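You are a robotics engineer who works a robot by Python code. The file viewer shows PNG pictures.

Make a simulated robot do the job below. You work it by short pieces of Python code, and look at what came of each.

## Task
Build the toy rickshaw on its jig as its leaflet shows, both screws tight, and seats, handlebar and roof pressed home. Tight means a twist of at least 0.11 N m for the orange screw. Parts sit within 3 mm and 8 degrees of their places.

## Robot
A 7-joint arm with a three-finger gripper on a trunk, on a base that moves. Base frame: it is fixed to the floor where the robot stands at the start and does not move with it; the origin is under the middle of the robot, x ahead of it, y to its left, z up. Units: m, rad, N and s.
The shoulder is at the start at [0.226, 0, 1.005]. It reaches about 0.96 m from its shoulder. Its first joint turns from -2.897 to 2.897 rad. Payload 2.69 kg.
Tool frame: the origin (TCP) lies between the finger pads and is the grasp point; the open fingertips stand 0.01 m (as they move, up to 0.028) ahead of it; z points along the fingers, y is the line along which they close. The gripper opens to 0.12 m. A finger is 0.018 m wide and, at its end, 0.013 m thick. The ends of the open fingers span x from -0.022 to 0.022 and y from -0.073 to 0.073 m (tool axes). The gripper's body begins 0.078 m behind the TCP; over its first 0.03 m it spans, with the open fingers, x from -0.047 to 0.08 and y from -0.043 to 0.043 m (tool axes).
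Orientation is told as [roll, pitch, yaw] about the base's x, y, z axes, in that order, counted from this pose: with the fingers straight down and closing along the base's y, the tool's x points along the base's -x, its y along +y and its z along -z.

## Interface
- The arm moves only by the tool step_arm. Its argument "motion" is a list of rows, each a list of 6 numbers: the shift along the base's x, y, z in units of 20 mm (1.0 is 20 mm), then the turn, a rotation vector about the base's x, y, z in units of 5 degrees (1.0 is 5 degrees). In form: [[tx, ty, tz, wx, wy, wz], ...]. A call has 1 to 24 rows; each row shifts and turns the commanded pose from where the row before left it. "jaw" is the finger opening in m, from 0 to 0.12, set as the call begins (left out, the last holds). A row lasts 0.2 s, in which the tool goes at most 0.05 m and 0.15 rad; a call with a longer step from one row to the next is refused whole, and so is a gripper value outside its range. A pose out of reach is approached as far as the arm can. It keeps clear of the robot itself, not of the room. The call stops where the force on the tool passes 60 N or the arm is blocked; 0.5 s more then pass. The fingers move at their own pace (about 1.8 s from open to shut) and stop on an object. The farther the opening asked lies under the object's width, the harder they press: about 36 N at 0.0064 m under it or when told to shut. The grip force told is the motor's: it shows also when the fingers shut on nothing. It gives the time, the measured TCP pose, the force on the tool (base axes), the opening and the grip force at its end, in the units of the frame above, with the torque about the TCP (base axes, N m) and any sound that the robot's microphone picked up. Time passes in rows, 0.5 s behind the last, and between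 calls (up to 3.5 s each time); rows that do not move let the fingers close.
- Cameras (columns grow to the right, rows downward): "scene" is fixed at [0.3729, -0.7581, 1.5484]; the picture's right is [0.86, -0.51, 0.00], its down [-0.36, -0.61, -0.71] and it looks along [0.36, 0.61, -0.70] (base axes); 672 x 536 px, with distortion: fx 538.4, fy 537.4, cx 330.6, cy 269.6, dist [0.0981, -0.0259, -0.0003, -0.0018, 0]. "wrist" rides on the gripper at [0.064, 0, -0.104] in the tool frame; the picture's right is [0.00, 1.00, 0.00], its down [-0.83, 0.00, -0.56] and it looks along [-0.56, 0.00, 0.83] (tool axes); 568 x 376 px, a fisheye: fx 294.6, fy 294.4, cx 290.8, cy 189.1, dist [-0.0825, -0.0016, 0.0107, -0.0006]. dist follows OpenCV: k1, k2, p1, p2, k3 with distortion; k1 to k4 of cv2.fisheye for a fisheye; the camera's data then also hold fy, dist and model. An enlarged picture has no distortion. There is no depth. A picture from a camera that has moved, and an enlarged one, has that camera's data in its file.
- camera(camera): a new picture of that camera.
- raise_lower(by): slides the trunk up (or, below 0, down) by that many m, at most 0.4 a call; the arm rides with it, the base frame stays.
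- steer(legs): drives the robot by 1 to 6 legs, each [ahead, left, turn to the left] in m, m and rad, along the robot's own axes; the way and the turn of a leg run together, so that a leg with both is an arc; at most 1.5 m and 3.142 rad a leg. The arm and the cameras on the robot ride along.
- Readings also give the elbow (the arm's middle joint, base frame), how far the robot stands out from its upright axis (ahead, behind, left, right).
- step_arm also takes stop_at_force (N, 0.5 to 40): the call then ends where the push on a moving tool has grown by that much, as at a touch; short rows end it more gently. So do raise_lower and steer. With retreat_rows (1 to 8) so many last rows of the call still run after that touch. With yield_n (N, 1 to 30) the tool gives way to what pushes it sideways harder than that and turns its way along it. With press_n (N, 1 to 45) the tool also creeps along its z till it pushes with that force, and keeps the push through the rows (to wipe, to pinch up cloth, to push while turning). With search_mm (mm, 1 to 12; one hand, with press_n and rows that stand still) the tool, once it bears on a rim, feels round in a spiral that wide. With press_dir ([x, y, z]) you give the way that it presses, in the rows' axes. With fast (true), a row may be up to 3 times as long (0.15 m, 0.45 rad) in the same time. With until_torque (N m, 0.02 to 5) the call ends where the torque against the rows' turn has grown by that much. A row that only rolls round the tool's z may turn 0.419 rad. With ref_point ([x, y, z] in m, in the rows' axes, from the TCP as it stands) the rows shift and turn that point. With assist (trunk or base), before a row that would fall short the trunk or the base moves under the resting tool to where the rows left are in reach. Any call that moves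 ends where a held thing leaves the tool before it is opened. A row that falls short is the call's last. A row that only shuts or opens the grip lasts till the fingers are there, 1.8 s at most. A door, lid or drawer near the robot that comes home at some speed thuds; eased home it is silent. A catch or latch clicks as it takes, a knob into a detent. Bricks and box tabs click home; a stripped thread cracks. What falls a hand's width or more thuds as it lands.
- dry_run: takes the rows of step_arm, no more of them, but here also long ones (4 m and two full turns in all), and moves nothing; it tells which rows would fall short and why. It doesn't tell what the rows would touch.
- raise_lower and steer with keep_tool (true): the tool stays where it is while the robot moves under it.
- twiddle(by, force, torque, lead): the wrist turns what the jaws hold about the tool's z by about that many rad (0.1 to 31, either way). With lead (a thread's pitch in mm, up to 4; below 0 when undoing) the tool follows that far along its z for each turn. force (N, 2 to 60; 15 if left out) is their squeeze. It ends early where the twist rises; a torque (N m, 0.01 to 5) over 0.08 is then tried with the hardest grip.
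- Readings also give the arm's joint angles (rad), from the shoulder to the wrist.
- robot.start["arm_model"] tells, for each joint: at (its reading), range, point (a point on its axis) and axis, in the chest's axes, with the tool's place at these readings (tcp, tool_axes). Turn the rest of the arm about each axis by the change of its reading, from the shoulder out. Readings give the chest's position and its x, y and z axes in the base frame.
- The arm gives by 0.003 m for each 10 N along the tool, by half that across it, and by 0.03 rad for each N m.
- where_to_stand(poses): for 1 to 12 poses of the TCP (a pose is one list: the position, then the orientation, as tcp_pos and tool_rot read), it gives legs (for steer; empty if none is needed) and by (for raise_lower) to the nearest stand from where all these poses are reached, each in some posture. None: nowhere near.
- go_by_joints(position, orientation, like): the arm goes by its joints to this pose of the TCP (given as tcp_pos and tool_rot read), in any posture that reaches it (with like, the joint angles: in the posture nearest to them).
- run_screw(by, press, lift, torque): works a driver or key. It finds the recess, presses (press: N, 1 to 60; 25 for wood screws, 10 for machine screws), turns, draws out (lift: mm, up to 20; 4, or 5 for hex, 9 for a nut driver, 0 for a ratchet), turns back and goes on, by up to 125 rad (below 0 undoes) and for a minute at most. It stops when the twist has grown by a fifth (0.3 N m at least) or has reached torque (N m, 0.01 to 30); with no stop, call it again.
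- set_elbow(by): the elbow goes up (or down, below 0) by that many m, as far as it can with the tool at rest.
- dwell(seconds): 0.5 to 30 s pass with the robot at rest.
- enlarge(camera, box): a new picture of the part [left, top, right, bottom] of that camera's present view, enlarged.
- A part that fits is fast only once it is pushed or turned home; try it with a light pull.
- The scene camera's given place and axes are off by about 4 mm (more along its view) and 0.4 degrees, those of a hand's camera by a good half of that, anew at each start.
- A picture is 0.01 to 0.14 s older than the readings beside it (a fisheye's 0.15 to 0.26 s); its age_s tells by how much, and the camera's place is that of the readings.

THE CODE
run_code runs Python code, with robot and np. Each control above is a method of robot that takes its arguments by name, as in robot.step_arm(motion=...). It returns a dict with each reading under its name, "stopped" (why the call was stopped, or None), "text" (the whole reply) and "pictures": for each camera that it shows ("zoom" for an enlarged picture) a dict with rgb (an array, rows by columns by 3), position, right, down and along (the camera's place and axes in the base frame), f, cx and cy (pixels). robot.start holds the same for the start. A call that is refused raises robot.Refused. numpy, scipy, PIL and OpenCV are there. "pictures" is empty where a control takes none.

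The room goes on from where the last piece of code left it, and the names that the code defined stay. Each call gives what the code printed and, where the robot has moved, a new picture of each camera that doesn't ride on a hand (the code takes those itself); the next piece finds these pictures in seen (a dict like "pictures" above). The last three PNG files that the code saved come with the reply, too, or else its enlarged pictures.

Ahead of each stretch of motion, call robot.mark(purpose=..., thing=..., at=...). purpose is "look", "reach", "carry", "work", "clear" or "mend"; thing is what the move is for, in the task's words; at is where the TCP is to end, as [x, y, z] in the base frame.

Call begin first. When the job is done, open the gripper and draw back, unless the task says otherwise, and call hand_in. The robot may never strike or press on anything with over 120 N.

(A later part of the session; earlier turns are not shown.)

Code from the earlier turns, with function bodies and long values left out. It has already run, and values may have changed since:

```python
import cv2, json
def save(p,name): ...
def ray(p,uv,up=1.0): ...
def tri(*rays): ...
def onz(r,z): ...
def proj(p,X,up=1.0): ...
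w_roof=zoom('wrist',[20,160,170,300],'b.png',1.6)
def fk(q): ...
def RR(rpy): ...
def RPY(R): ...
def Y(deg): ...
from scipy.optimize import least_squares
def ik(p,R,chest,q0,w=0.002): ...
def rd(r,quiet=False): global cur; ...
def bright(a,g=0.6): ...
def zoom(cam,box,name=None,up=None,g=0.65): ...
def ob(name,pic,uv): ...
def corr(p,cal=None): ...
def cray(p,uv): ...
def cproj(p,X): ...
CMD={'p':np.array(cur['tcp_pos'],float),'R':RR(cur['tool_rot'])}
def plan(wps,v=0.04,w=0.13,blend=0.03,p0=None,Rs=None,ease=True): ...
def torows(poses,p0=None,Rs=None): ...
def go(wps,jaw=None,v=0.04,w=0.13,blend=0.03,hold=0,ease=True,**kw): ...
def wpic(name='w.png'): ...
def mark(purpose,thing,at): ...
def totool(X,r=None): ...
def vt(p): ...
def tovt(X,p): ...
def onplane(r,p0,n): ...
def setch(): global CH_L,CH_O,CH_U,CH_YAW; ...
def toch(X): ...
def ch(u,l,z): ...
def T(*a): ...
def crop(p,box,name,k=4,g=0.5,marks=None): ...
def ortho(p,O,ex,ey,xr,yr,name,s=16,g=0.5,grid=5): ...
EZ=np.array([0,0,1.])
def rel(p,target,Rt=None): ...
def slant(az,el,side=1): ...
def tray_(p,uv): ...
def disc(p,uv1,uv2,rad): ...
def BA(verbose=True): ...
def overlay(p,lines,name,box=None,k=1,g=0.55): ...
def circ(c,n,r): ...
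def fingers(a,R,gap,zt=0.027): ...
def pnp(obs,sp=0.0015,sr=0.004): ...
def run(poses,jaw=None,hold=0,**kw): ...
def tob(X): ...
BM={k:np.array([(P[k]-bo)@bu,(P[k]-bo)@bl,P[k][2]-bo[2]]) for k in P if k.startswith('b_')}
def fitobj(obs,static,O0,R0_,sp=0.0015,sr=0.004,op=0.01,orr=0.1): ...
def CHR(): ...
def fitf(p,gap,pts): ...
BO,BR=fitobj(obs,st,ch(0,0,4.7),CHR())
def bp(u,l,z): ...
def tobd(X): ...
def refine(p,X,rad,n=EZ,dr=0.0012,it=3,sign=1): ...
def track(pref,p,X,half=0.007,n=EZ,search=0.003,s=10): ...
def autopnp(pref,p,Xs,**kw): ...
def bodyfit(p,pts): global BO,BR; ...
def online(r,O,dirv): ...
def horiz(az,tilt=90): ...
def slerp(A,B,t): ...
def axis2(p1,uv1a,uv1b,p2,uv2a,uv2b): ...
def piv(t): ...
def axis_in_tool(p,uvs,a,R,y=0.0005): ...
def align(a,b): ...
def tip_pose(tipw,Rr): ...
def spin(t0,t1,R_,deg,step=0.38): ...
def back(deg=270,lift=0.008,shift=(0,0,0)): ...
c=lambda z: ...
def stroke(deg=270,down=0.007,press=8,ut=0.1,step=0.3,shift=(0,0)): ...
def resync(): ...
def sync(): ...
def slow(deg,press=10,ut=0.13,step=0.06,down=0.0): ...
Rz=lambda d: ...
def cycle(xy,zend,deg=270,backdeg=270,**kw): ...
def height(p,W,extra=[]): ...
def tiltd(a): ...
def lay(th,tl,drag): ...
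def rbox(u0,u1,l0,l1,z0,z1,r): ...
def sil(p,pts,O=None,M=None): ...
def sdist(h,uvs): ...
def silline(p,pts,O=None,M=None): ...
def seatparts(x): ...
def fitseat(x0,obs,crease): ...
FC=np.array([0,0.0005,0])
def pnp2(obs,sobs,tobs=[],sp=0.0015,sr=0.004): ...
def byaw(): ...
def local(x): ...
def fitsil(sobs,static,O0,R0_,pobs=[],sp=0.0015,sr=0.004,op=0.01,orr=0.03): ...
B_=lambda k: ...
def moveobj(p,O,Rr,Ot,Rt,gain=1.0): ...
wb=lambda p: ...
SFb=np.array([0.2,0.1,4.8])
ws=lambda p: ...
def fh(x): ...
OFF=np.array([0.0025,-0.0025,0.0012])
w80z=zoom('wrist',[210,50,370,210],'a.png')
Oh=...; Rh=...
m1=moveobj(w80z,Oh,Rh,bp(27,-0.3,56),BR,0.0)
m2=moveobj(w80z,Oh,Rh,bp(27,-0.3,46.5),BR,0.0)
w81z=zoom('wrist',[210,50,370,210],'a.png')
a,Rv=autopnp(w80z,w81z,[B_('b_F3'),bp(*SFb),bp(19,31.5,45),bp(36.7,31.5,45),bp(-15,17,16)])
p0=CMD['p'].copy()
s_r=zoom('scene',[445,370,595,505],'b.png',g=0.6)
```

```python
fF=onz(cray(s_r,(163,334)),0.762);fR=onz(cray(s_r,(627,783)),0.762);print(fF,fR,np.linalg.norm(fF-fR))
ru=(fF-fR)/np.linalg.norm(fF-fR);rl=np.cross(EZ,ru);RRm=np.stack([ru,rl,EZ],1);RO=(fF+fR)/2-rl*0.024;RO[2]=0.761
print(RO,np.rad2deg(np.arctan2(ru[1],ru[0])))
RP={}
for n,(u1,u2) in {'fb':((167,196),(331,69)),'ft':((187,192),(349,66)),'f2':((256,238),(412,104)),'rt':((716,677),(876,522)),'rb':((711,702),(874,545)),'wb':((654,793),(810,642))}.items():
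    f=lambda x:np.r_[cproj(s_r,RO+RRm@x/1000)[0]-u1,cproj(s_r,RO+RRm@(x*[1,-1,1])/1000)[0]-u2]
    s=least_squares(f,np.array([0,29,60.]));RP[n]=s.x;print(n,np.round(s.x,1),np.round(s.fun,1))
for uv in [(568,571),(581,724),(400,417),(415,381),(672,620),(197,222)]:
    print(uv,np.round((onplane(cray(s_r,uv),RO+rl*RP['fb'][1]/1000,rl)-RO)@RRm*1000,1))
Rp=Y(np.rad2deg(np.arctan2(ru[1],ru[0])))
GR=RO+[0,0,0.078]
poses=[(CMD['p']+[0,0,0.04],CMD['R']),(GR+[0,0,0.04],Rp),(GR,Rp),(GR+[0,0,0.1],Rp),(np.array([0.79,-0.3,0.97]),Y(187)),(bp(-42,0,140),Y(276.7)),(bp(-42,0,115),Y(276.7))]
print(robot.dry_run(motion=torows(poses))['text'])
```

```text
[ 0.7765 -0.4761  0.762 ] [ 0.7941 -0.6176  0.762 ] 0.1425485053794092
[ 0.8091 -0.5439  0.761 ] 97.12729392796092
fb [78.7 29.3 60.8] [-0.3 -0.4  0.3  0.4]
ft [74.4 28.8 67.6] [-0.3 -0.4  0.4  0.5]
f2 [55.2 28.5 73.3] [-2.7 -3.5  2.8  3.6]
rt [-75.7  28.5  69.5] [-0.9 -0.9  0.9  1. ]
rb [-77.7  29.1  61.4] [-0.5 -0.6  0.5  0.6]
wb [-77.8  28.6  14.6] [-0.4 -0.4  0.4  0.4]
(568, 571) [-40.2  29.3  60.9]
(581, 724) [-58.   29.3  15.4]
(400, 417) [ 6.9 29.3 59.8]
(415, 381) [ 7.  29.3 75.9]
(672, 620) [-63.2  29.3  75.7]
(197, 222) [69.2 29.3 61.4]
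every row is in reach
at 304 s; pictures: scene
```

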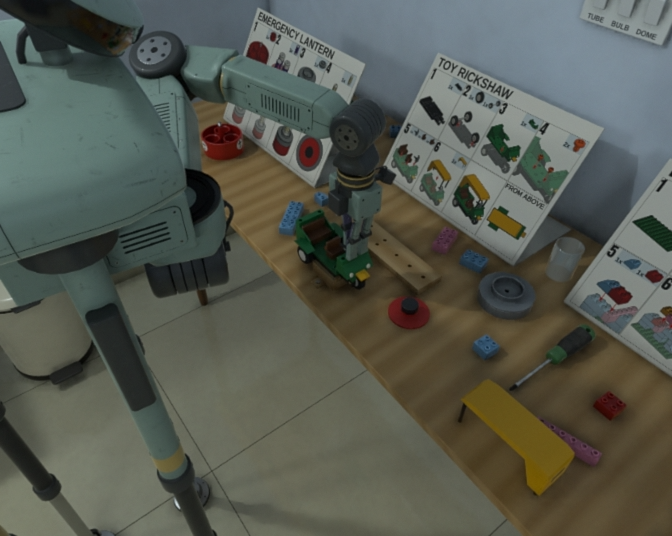

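```python
r=run([(CMD['p']+[0,0.0004,-0.0018],CMD['R'])])
p0=CMD['p'].copy()
mark('clear','handlebar',p0+[0,0,0.035])
r=run([(p0,CMD['R'])],jaw=0.022)
GR=RO+[0,0,0.0755]-Rp@FC
mark('reach','yellow roof',GR)
r=go([(p0+[0,0,0.032],None,0.016),(GR-OFF+[0,0.03,0.06],Rz(6)@Rp,0.045),(GR-OFF+[0,0,0.032],Rp,0.016)],blend=0.015,w=0.145,jaw=0.074,hold=2)
w84=wpic('a.png');s84=zoom('scene',[445,340,625,505],'b.png');s84b=zoom('scene',[280,195,385,280],'c.png')
```

```text
t 304.5 p [0.7861, -0.1287, 0.876] rot [   0.11    0.17 -173.43] F [-3.0, 2.5, -1.0] M [0.06, 0.13, -0.05] gap 0.0131 grip 25.2 q [-1.353, 1.89, 1.323, 2.402, 1.178, 1.494, -1.189] stop: None ["joints allow a turn about the tool's z of: [4.363, -0.698]"]
   meas-cmd mm [ 1.9 -2.2  1.4] deg [-0.09 -0.18 -0.14]
t 305.3 p [0.7864, -0.1288, 0.8762] rot [   0.11    0.34 -173.55] F [-0.1, 0.6, 0.1] M [0.02, -0.03, 0.01] gap 0.0222 grip 0.1 q [-1.354, 1.89, 1.321, 2.402, 1.178, 1.492, -1.189] stop: None ['mean force: [-0.63, 0.36, -0.5]', "joints allow a turn about the tool's z of: [4.363, -0.698]"]
   meas-cmd mm [ 2.2 -2.3  1.6] deg [-0.07 -0.35 -0.26]
t 309.1 p [0.8084, -0.543, 0.871] rot [ 0.06  0.4  96.89] F [0.4, -0.2, 0.1] M [0.01, 0.03, 0.02] gap 0.0743 grip 0.2 q [-0.016, 1.813, 1.518, 1.724, 1.323, 1.58, -0.267] stop: None ['mean force: [0.36, -0.26, 0.04]', "joints allow a turn about the tool's z of: [3.316, -2.793]"]
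   meas-cmd mm [ 1.3 -1.7  3.7] deg [-0.41  0.01 -0.24]
at 309 s; pictures: scene, a.png, b.png, c.png
```

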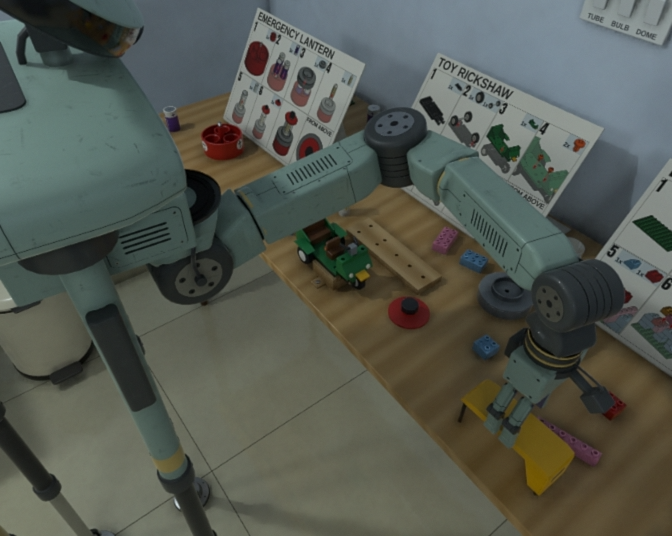

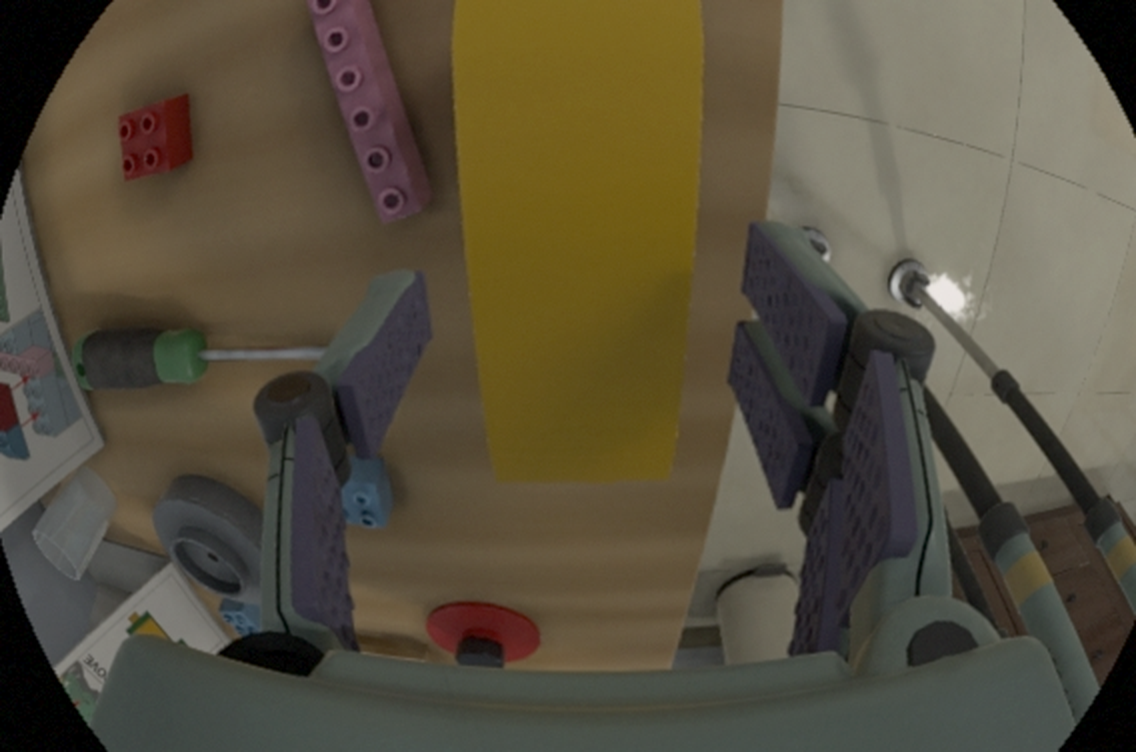

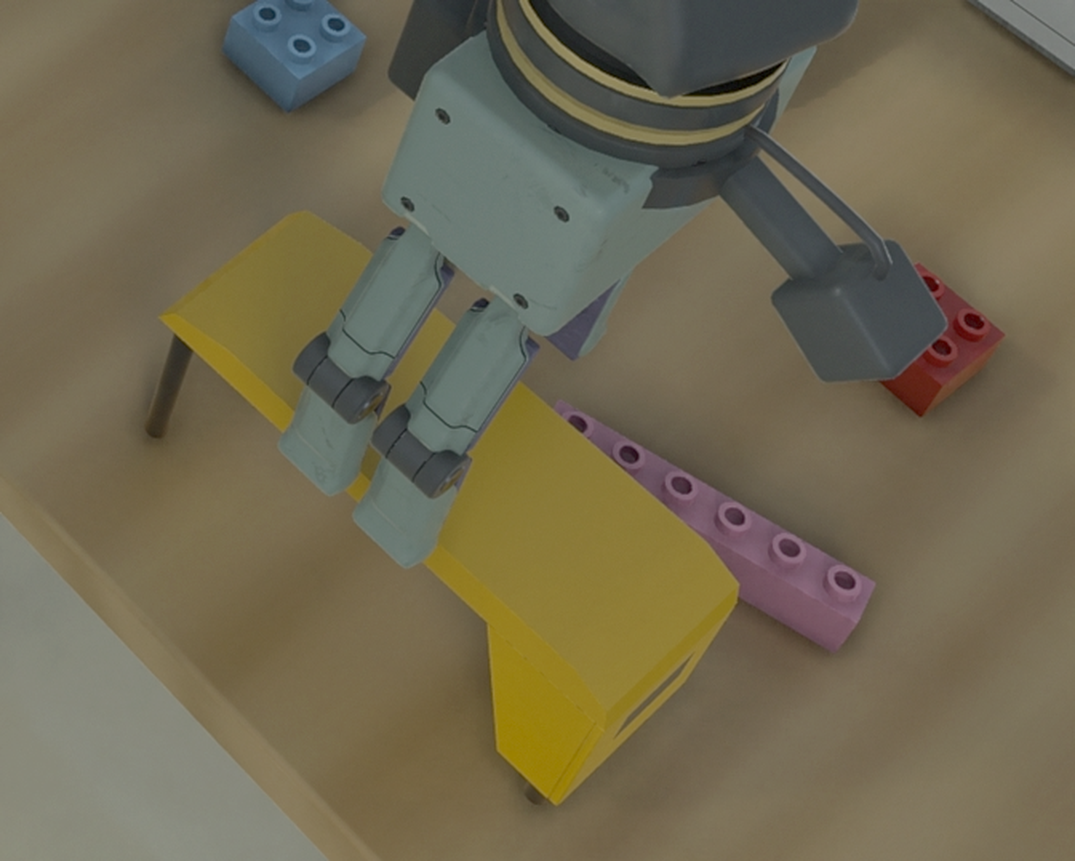

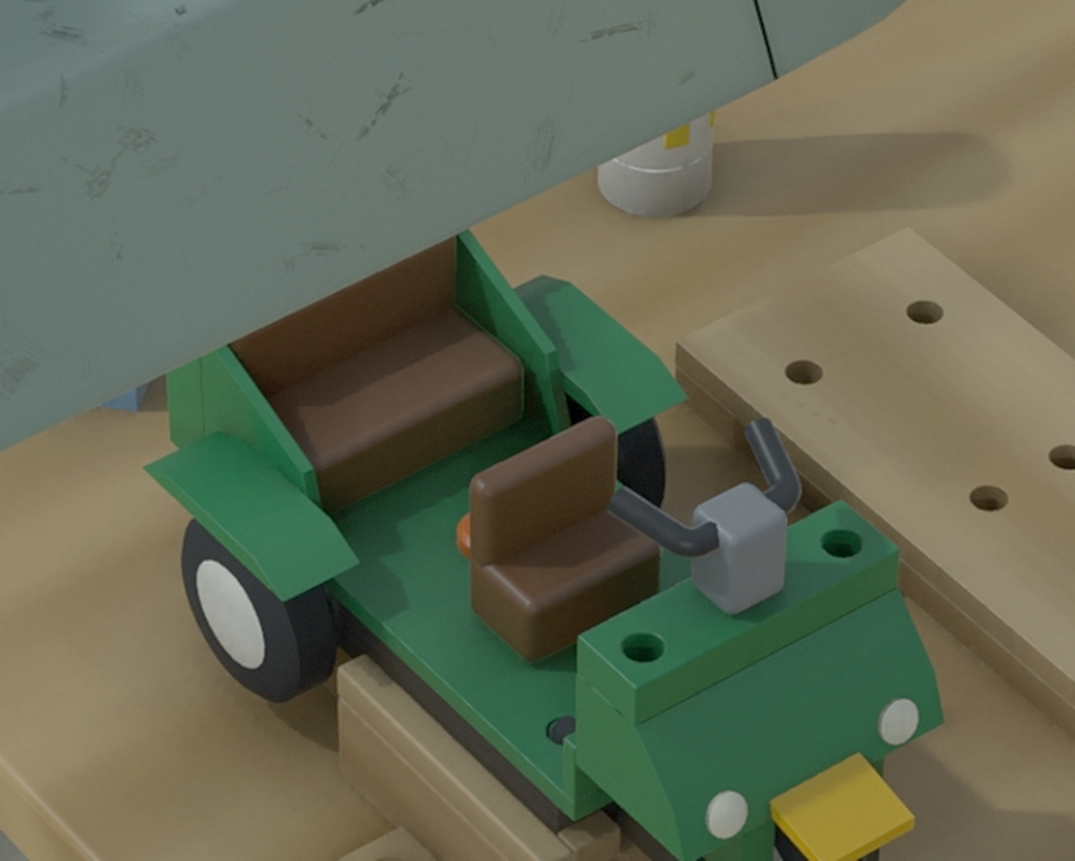

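```python
w84z=zoom('wrist',[180,20,400,260],'a.png')
im=w84z['rgb'].astype(float);yl=(im[...,0]+im[...,1])/2-im[...,2];yl=yl/(im.sum(2)/3)
def edges(p,rows,thr=None):
    im=cv2.GaussianBlur(p['rgb'].astype(np.float32),(0,0),0.8);yl=((im[...,0]+im[...,1])/2-im[...,2])/(im.sum(2)/3);out=[]
    for v in rows:
        rr=int(round((v+.5)/p['up']-.5));x=yl[rr];c=len(x)//2;hi=np.median(x[c-20:c+20]);e=[]
        for sgn in (-1,1):
            i=c
            while x[i]>hi*0.78:i+=sgn
            lo=x[i+4*sgn];t=(lo+x[i-4*sgn])/2;j=i-4*sgn
            while x[j]>t:j+=sgn
            u=j-sgn*(t-x[j])/(x[j-sgn]-x[j]);e.append(((u+.5)*p['up']-.5,(rr+.5)*p['up']-.5))
        out.append(e)
    return out
a,Rv=vt(w84z)
for e in edges(w84z,[30,250,500,750,850]):
    X=[onz(cray(w84z,uv),0.761+0.0745) for uv in e];print(np.round(e,1).tolist(),[np.round((x-a)@Rv*1000,1) for x in X],[np.round((x-RO)@RRm*1000,1) for x in X])
```

```text
[[243.1, 29.2], [770.2, 29.2]] [array([ 65.1, -29.7,  33.1]), array([65.3, 27. , 33.3])] [array([-64.6, -28.8,  74.5]), array([-64.4,  27.9,  74.5])]
[[269.0, 250.6], [748.0, 250.6]] [array([ 43.5, -29.7,  33. ]), array([43.6, 27.4, 33.1])] [array([-43. , -29. ,  74.5]), array([-42.8,  28.1,  74.5])]
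[[302.2, 500.8], [721.9, 500.8]] [array([ 12.6, -29.2,  32.8]), array([12.8, 27.7, 33. ])] [array([-12.1, -28.6,  74.5]), array([-12. ,  28.3,  74.5])]
[[334.2, 749.2], [694.8, 749.2]] [array([-27.8, -28.7,  32.6]), array([-27.6,  28.1,  32.7])] [array([ 28.4, -28.3,  74.5]), array([28.4, 28.4, 74.5])]
[[347.4, 850.0], [684.9, 850.0]] [array([-48.2, -28.4,  32.5]), array([-47.9,  28.4,  32.6])] [array([ 48.7, -28.2,  74.5]), array([48.8, 28.7, 74.5])]
at 309 s; pictures: a.png
```

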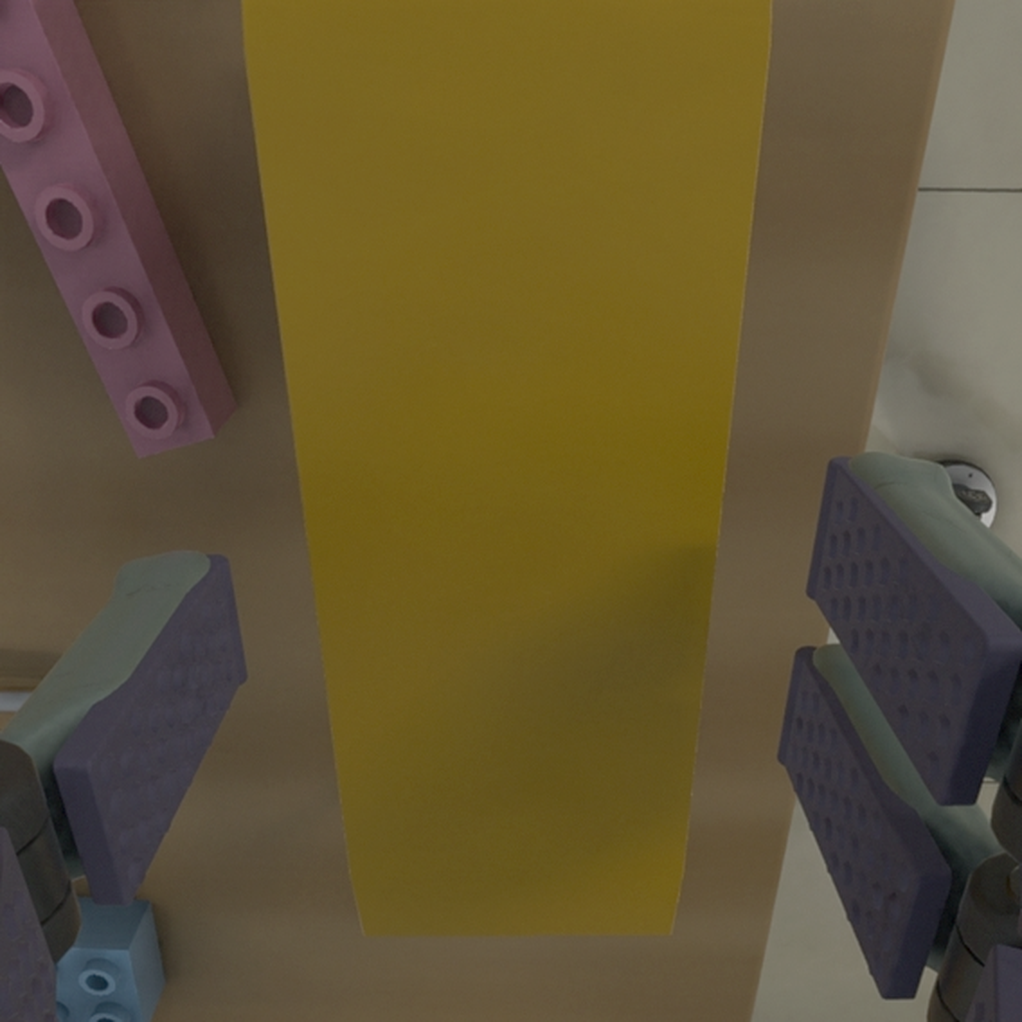

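```python
tR=Rz(0.65)@CMD['R'];tp=CMD['p']-Rv[:,1]*0.0009+[0,0,-0.033]
r=go([(tp+[0,0,0.02],tR),(tp,tR)],v=0.012,blend=0.003)
r=run([(CMD['p'],CMD['R'])],jaw=0.0,hold=1)
w85z=zoom('wrist',[170,30,410,290],'a.png');s85=zoom('scene',[445,340,625,505],'b.png');w85=wpic('c.png')
```

```text
t 310.2 p [0.8103, -0.5432, 0.8354] rot [ 0.23  0.23 97.75] F [-0.8, 0.1, 0.4] M [-0.01, -0.02, -0.02] gap 0.0743 grip 0.0 q [-0.016, 1.775, 1.569, 1.742, 1.368, 1.532, -0.29] stop: None ["joints allow a turn about the tool's z of: [3.316, -2.793]"]
   meas-cmd mm [ 2.3 -2.   1.1] deg [-0.26  0.2  -0.03]
t 311.4 p [0.8102, -0.5433, 0.8357] rot [ 0.23  0.34 97.75] F [-0.3, 0.1, -0.2] M [-0.04, -0.03, 0.04] gap 0.0579 grip 34.5 q [-0.016, 1.775, 1.569, 1.742, 1.368, 1.532, -0.29] stop: None ['mean force: [-0.01, -0.17, 0.1]', "joints allow a turn about the tool's z of: [3.316, -2.793]"]
   meas-cmd mm [ 2.2 -2.1  1.4] deg [-0.37  0.18 -0.03]
at 311 s; pictures: scene, a.png, b.png, c.png
```

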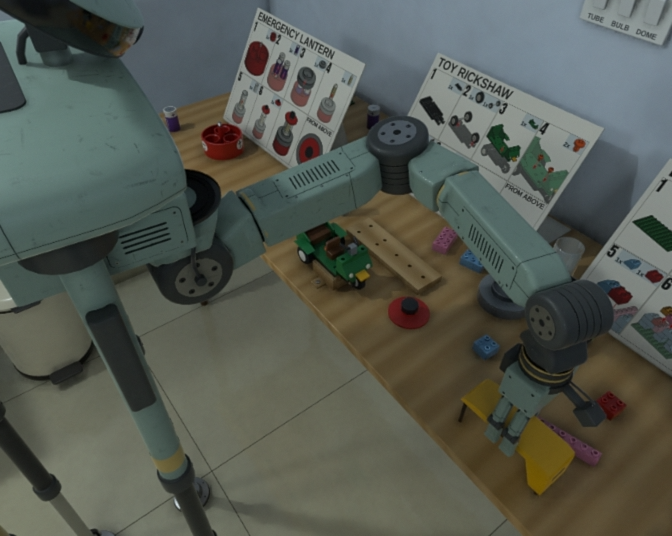

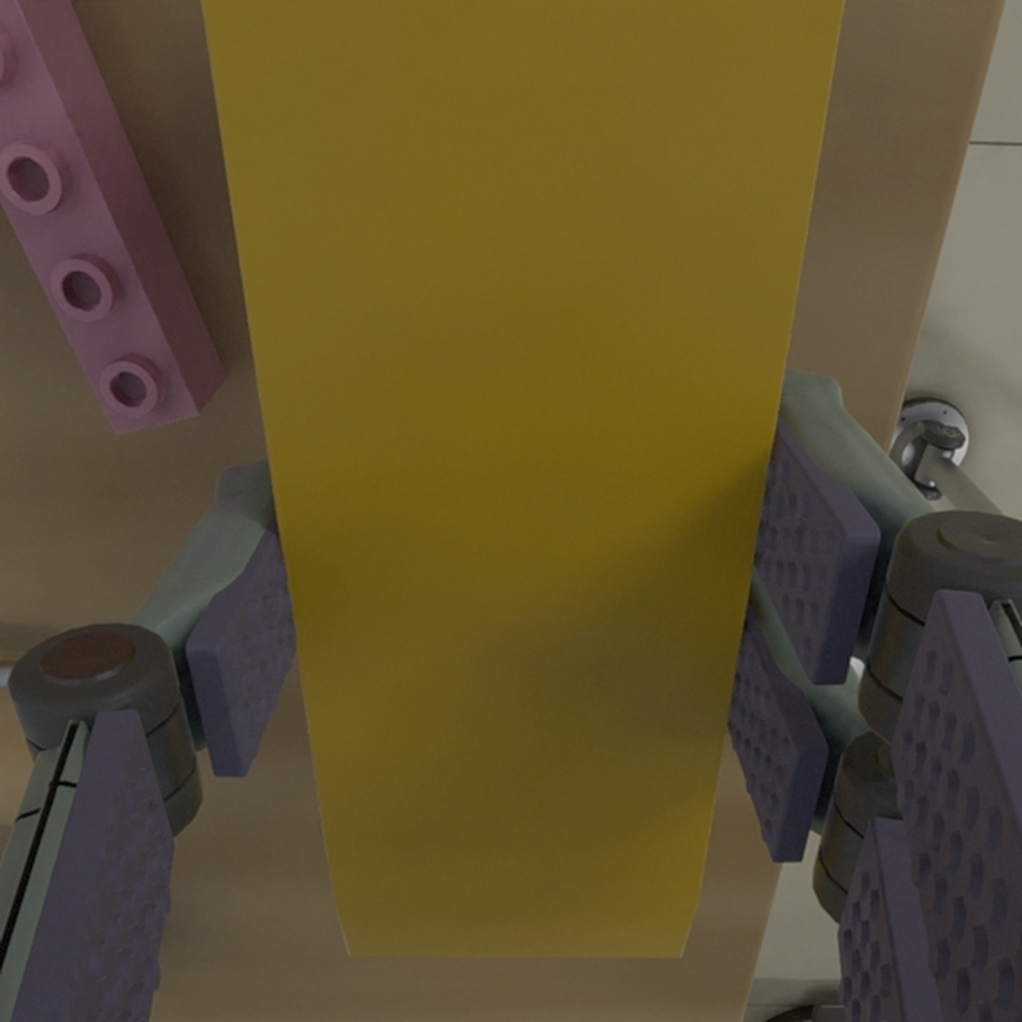

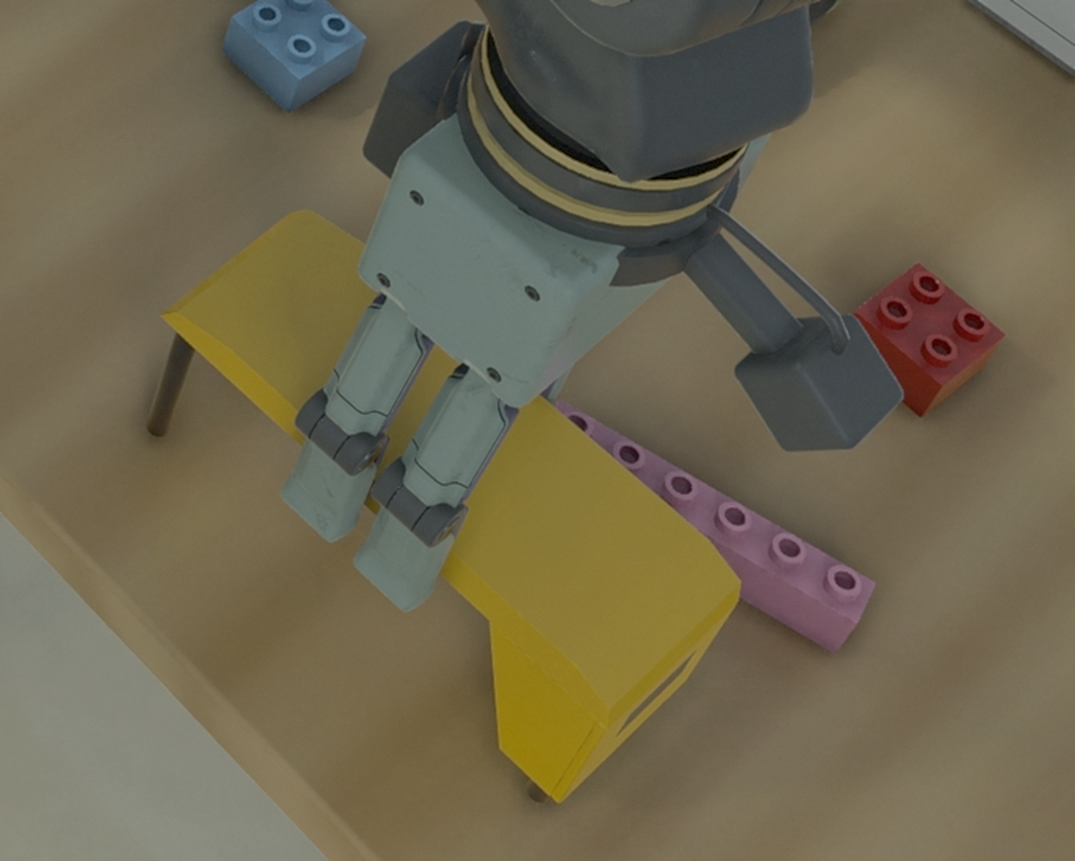

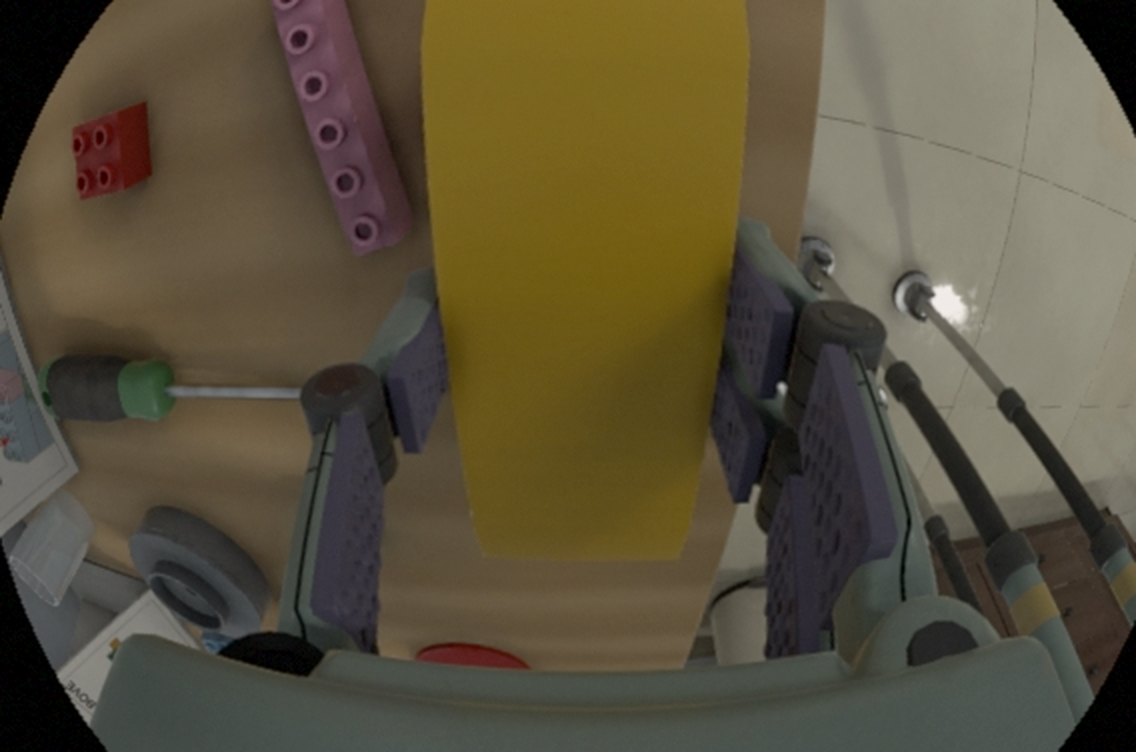

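```python
bodyfit(s84b,{'b_R1':(210,258),'b_R2':(402,168),'b_F1':(642.5,647.5),'b_F3':(841.5,543.5)})
a,Rv=vt(w85z);RT=(RO+[0.0006,0,0]-a)@Rv;print('roof origin in tool',RT*1000)
RT[1]=0.0004
Rt=Y(270+byaw()+0.3)
PRF=bp(-42.1,0,35)-Rt@RT
mark('carry','yellow roof',PRF)
hv=bp(-42.1,0,55)-Rt@RT-OFF;p0=CMD['p'].copy()
ps=plan([(p0+[0,0,0.02],Rz(2)@CMD['R'],0.02),(p0+[0,0.04,0.12],Y(135)),(np.array([0.79,-0.28,0.975]),Y(205)),(hv+[0,-0.003,0.034],Rz(-3)@Rt)],v=0.045,w=0.148,blend=0.02)
print(len(ps))
for p_,R in ps[-8:]: print(np.round(tobd(p_+R@RT)),np.round(np.rad2deg(RPY(R))))
r=run(ps)
if not r['stopped'] and r['finger_gap']>0.055:
    r=go([(hv+[0,0,0.026],Rt),(hv,Rt)],v=0.012,blend=0.003,hold=2)
w86=wpic('a.png');s86=zoom('scene',[275,170,395,290],'b.png');w86z=zoom('wrist',[160,0,420,280],'c.png')
```

```text
body moved [ 0.02 -0.28 -0.75] res 0.4
roof origin in tool [-1.0041  0.3481 75.8316]
23
[130. -12.  95.] [   0.    0. -140.]
[104. -10.  94.] [   0.    0. -132.]
[77. -9. 93.] [   0.    0. -123.]
[51. -8. 92.] [   0.    0. -115.]
[24. -6. 91.] [   0.    0. -107.]
[-2. -5. 90.] [  0.   0. -98.]
[-29.  -3.  88.] [  0.   0. -90.]
[-42.  -3.  88.] [  0.   0. -86.]
t 316.5 p [0.7783, -0.0651, 0.9688] rot [  0.17   0.57 -86.4 ] F [0.7, -0.6, 0.4] M [0.0, 0.0, -0.01] gap 0.0579 grip 34.6 q [-1.55, 1.93, 1.089, 2.269, 0.995, 1.682, -2.477] stop: None ["joints allow a turn about the tool's z of: [5.585, 0.0]"]
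   meas-cmd mm [ 3.3 -4.5  2.8] deg [ 0.58 -0.13 -0.37]
t 317.7 p [0.7776, -0.0606, 0.9349] rot [  0.11   0.52 -83.14] F [0.3, -0.5, -0.2] M [0.01, 0.02, 0.0] gap 0.0579 grip 34.3 q [-1.562, 1.911, 1.169, 2.32, 1.059, 1.62, -2.529] stop: None ['mean force: [-0.06, -0.16, 0.0]', "joints allow a turn about the tool's z of: [5.585, -0.175]"]
   meas-cmd mm [ 2.6 -3.   2.9] deg [ 0.53 -0.05 -0.1 ]
at 318 s; pictures: scene, a.png, b.png, c.png
```

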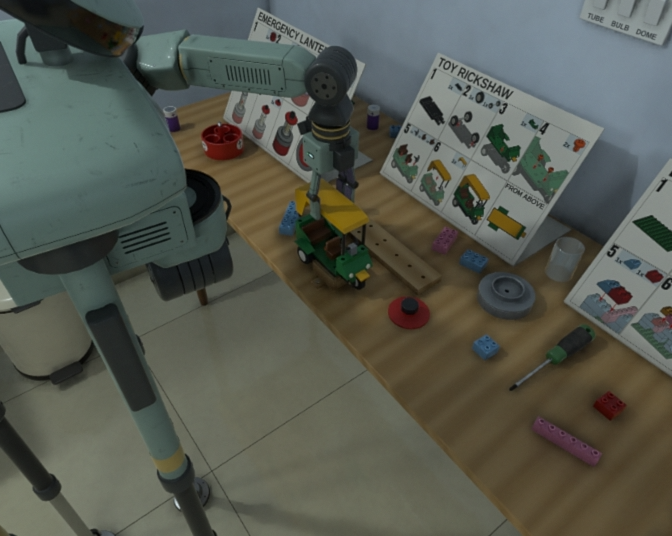

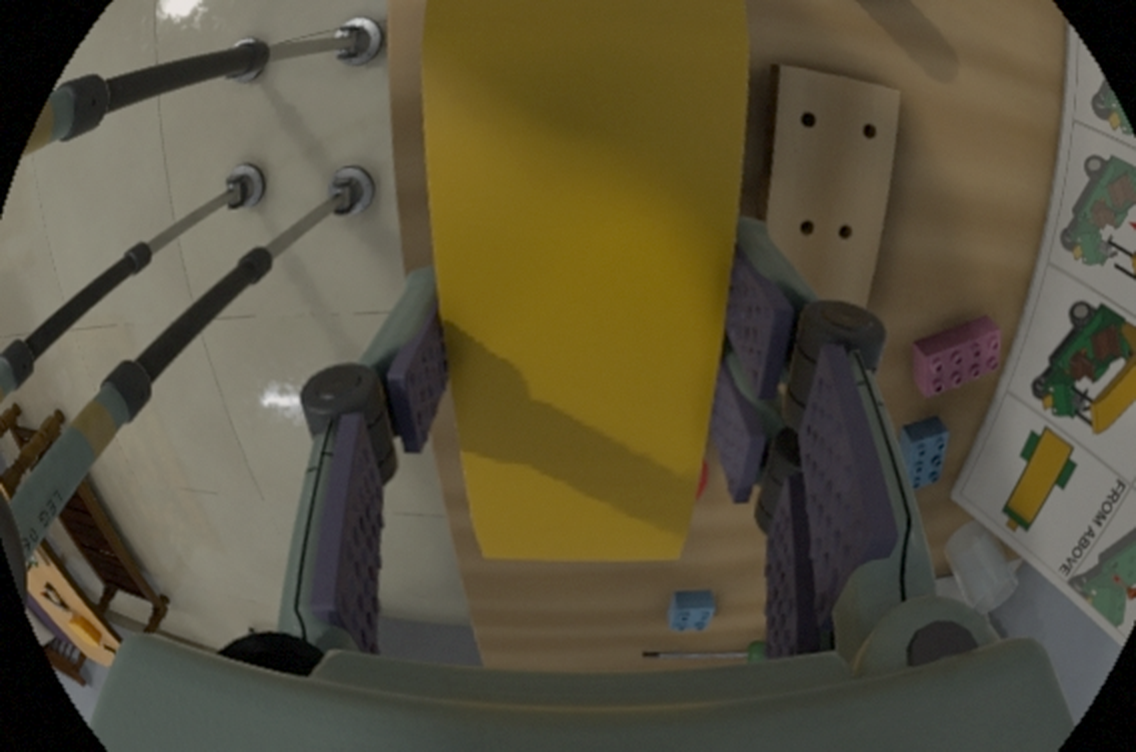

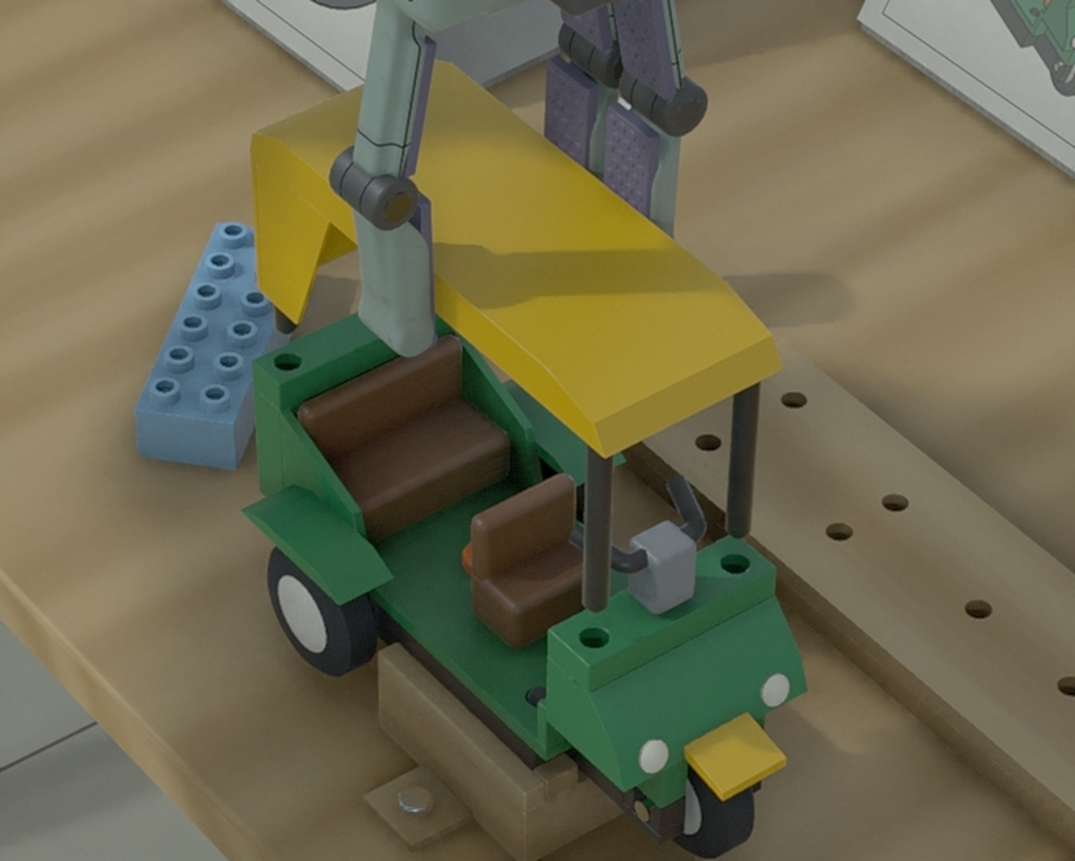

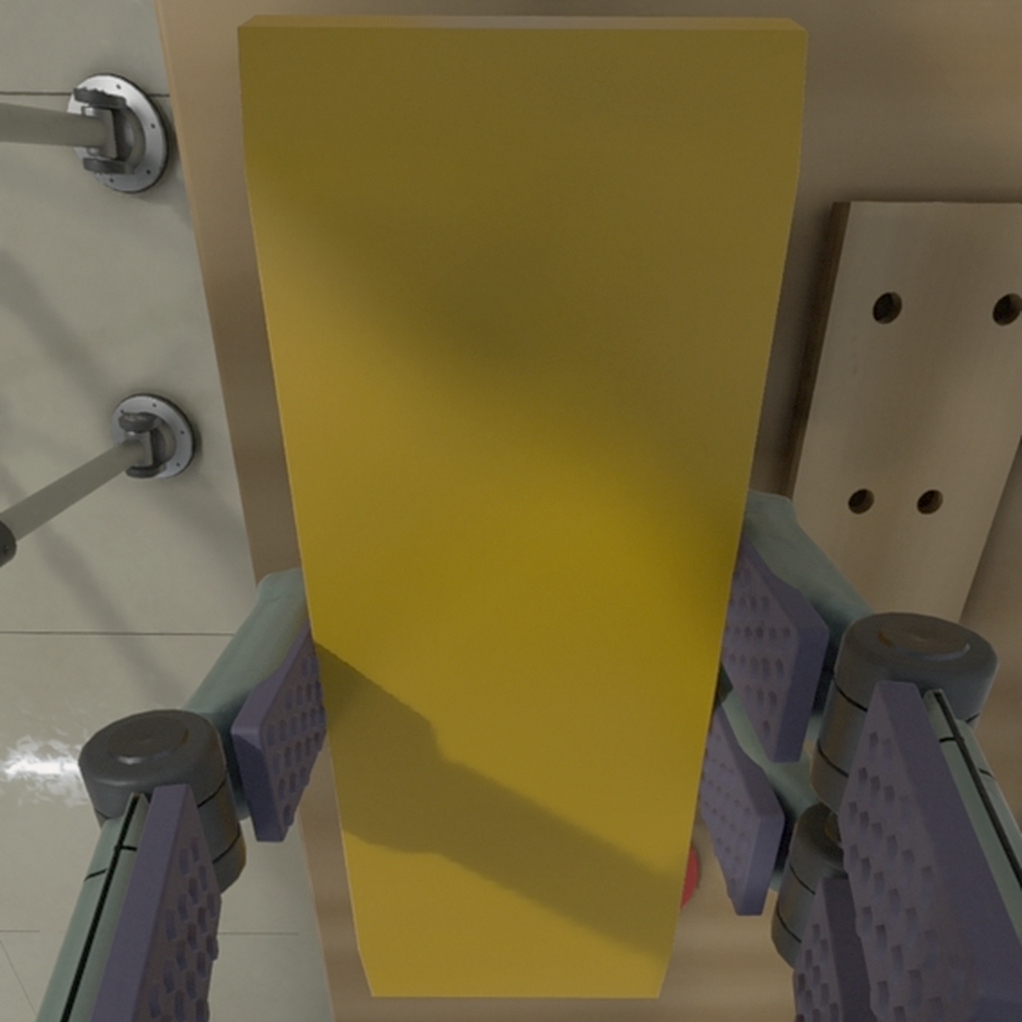

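```python
s86f=zoom('scene',[333,232,373,264],'a.png',g=0.45);s86r=zoom('scene',[285,200,325,232],'b.png',g=0.45);w86t=zoom('wrist',[360,20,470,130],'c.png')
```

```text
at 318 s; pictures: a.png, b.png, c.png
```

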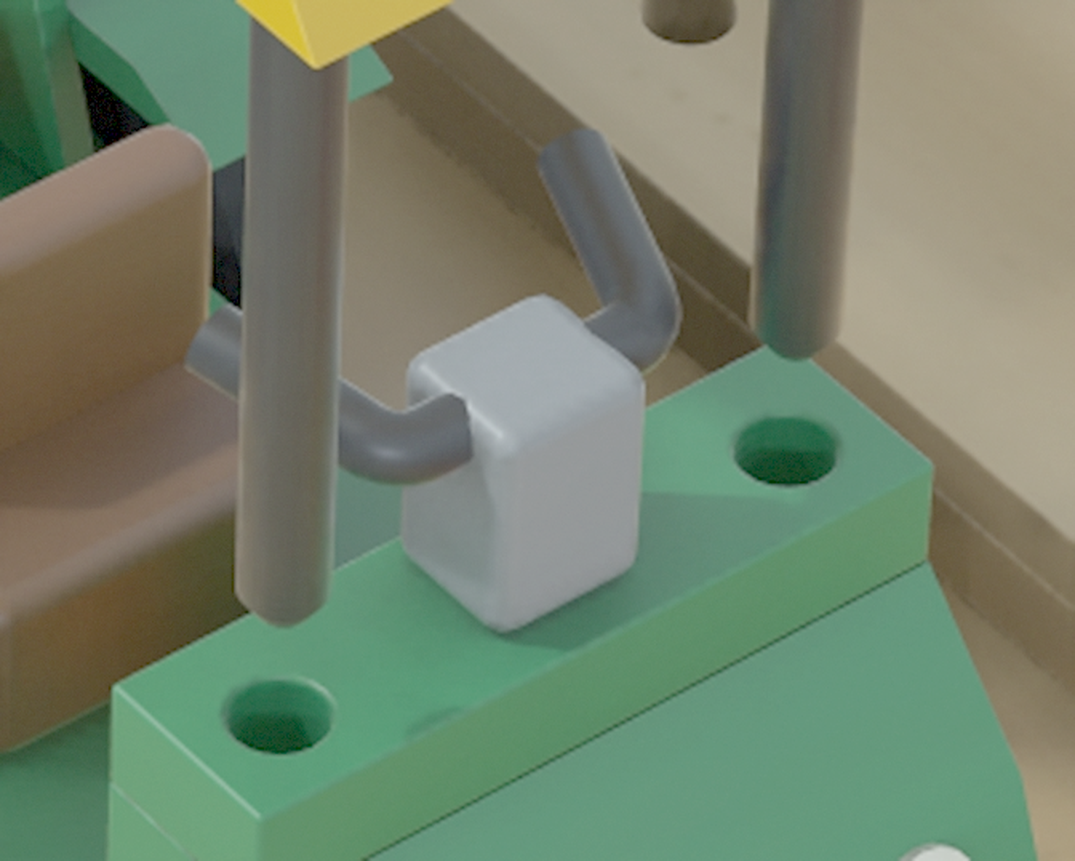

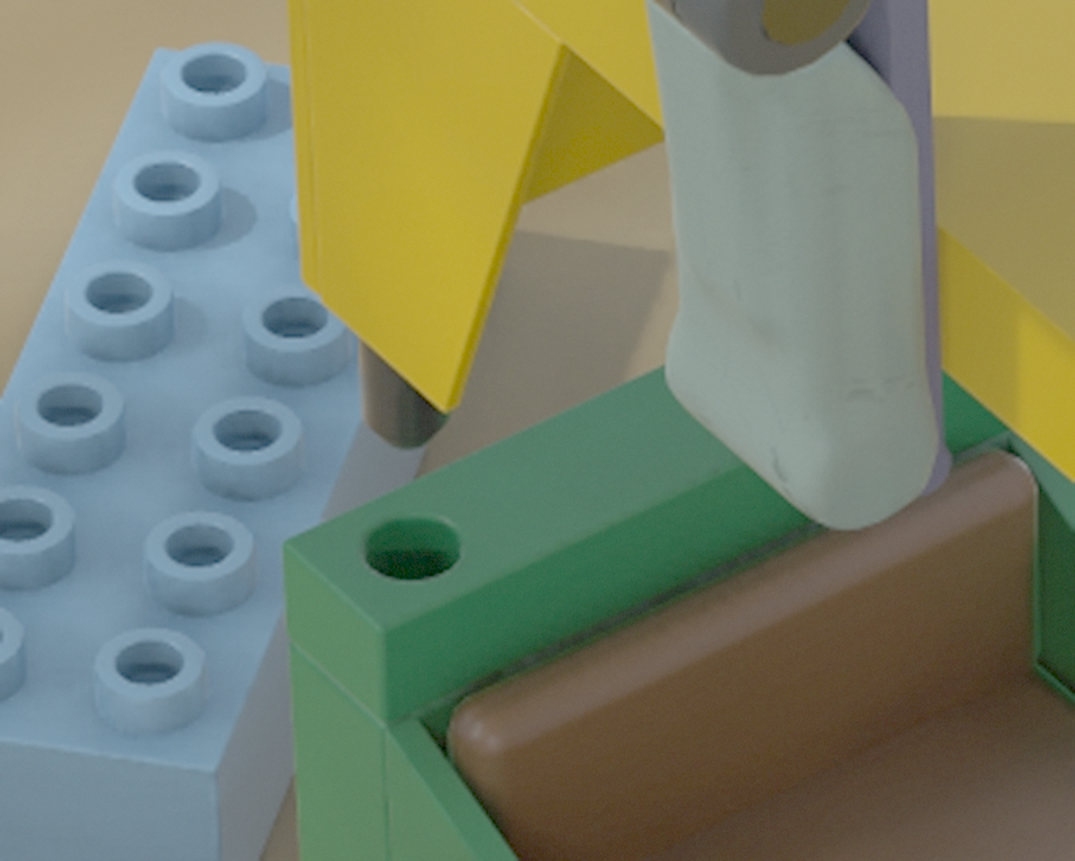

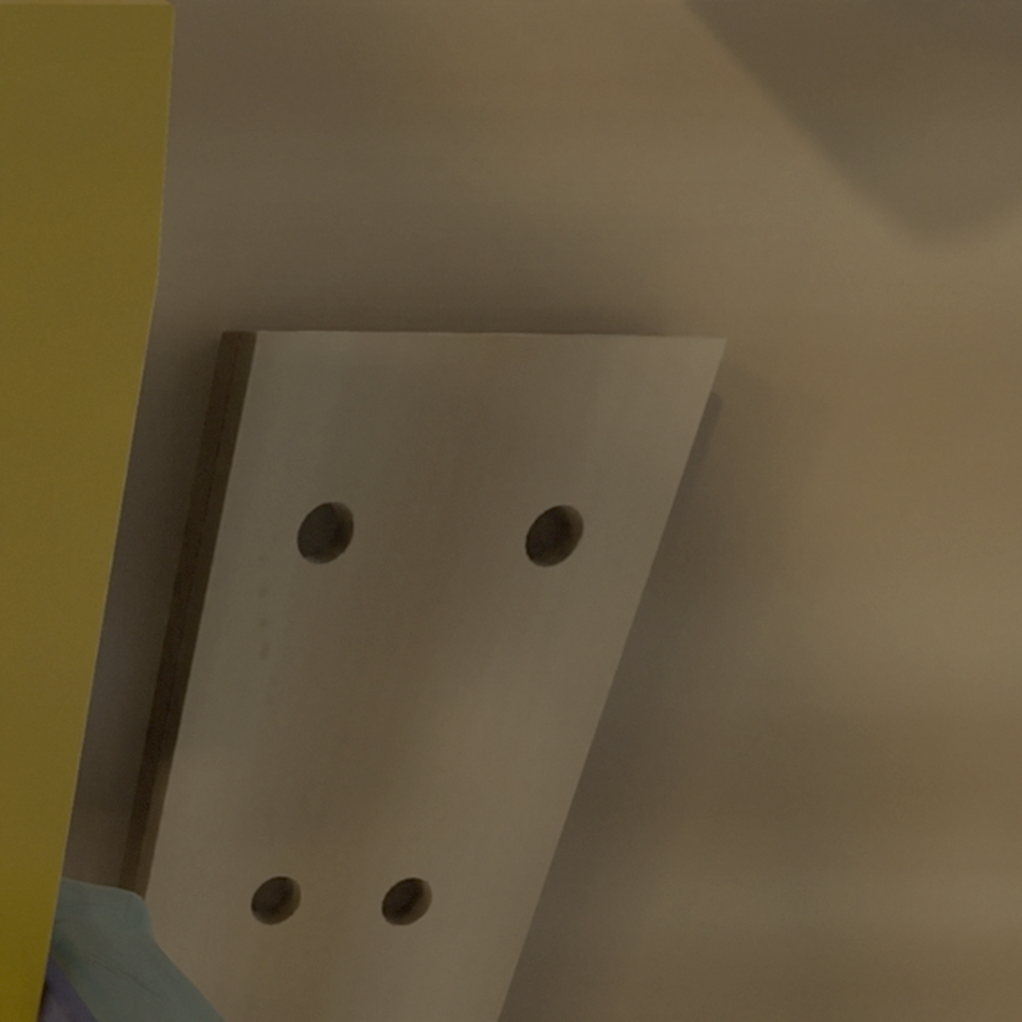

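```python
for p_,k,uv in [(s86f,'b_F1',(279,713.5)),(s86f,'b_F3',(788,450)),(s86r,'b_R1',(412,547))]: print(k,tobd(onz(cray(p_,uv),BO[2]+0.045)),BM[k]*1000)
TH=[ch(-75.5,103.1,-19.9),ch(-75.5,137.1,-19.9),ch(-20.4,109.05,-19.9),ch(-20.4,131.05,-19.9)]
st=[(w86t,uv,X) for uv,X in zip([(325.5,532.5),(554.5,535.5),(276,900.5),(407,901.5)],TH)]
a,Rv=pnp(st);print('by tool',tobd(a+Rv@RT))
# roof frame here: u forward, l as the body's
po=[(s86f,(283.5,607),(71.1,-24,0)),(s86f,(795,339),(71.1,24,0)),(s86r,(406,429),(-71.1,-24,0))]
Or,Rr_=fitsil([],st,a+Rv@RT,BR,pobs=po+[(w86z,(238.5,27),(-75.7,-29,69.5)),(w86z,(806.5,30.5),(-75.7,29,69.5)),(w86z,(372,996),(74.4,-29,67.6)),(w86z,(659,998),(74.4,29,67.6))],orr=0.01)
for X in [(71.1,-24,0),(71.1,24,0),(-71.1,-24,0),(-71.1,24,0)]: print(tobd(Or+Rr_@np.array(X)/1000))
for z in (55,56,57): print(z,[tobd(onz(cray(p_,uv),BO[2]+z/1000)) for p_,uv,X in po])
print('corners',T((w86z,(238.5,27)),(s86,(252,134))),T((w86z,(372,996)),(s86,(595,424))),T((w86z,(659,998)),(s86,(771,336))))
print([tobd(x[0]) for x in (T((w86z,(238.5,27)),(s86,(252,134))),T((w86z,(372,996)),(s86,(595,424))),T((w86z,(659,998)),(s86,(771,336))))])
```

```text
b_F1 [ 28.9 -23.8  45. ] [ 29. -24.  45.]
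b_F3 [29.2 24.2 45. ] [29. 24. 45.]
b_R1 [-113.   -23.9   44.9] [-113.2  -24.    45. ]
pnp [ 1.02  0.17 -0.36  0.74 -1.14 -0.63] res [0.5 0.2 0.3 0.3] tool [ 0.7768 -0.0622  0.934 ] [  0.15   0.59 -83.24] vt-cmd [ 1.8 -4.6  2. ]
by tool [-40.9  -0.8  55.8]
stop [ 1.34 -1.28  1.55  7.14  2.29 -1.11] res [-0.7 -1.1  0.6  0.4  0.1  1.  -2.4  0.6  2.9  0.2  0.4 -1.  -0.7 -0.6  0.1  0.8 -1.5  0.6  1.  -0.9  0.4 -0.4]
obj [ 0.7771 -0.0631  0.8607] body [-40.2  -1.2  58.3] rot(u,l,z) deg [ 0.1   0.11 -0.08] sd [0.2 0.3 0.3 1.5 3.1 0.9]
[ 30.9 -25.3  58.1]
[30.9 22.7 58.2]
[-111.3  -25.1   58.4]
[-111.3   22.9   58.5]
55 [array([ 28.4, -23.2,  55. ]), array([28.2, 25.1, 55. ]), array([-115.1,  -22.6,   54.9])]
56 [array([ 29.2, -23.9,  56. ]), array([29.1, 24.4, 56. ]), array([-114. ,  -23.3,   55.9])]
57 [array([ 30.1, -24.5,  57. ]), array([29.9, 23.6, 57. ]), array([-113. ,  -24. ,   56.9])]
corners (array([0.7393, 0.0088, 0.9279]), array([0.27, 0.27])) (array([ 0.7569, -0.1408,  0.9281]), array([0.21, 0.21])) (array([ 0.8141, -0.1337,  0.9281]), array([0.44, 0.44]))
[array([-116. ,  -30.4,  125.5]), array([ 34.7, -30.3, 125.8]), array([ 34.2,  27.4, 125.8])]
at 318 s; pictures: none, as the robot has not moved
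```

```python
p1=CMD['p']+BR@[-0.0013,0.0008,0]
r=go([(p1-[0,0,0.005],None),(p1-[0,0,0.0175],None)],v=0.003,blend=0.0005,ease=False,stop_at_force=4,hold=1)
s87f=zoom('scene',[333,232,373,264],'a.png',g=0.45);s87r=zoom('scene',[285,200,325,232],'b.png',g=0.45);s87=zoom('scene',[275,170,395,290],'c.png')
```

```text
t 319.4 p [0.7778, -0.0588, 0.9176] rot [  0.11   0.52 -83.14] F [0.2, -0.1, -0.9] M [0.03, 0.03, 0.02] gap 0.0579 grip 34.9 q [-1.566, 1.895, 1.213, 2.342, 1.1, 1.593, -2.531] stop: None ["joints allow a turn about the tool's z of: [5.585, -0.349]"]
   meas-cmd mm [ 2.2 -2.6  3.1] deg [ 0.53 -0.05 -0.1 ]
at 319 s; pictures: scene, a.png, b.png, c.png
```

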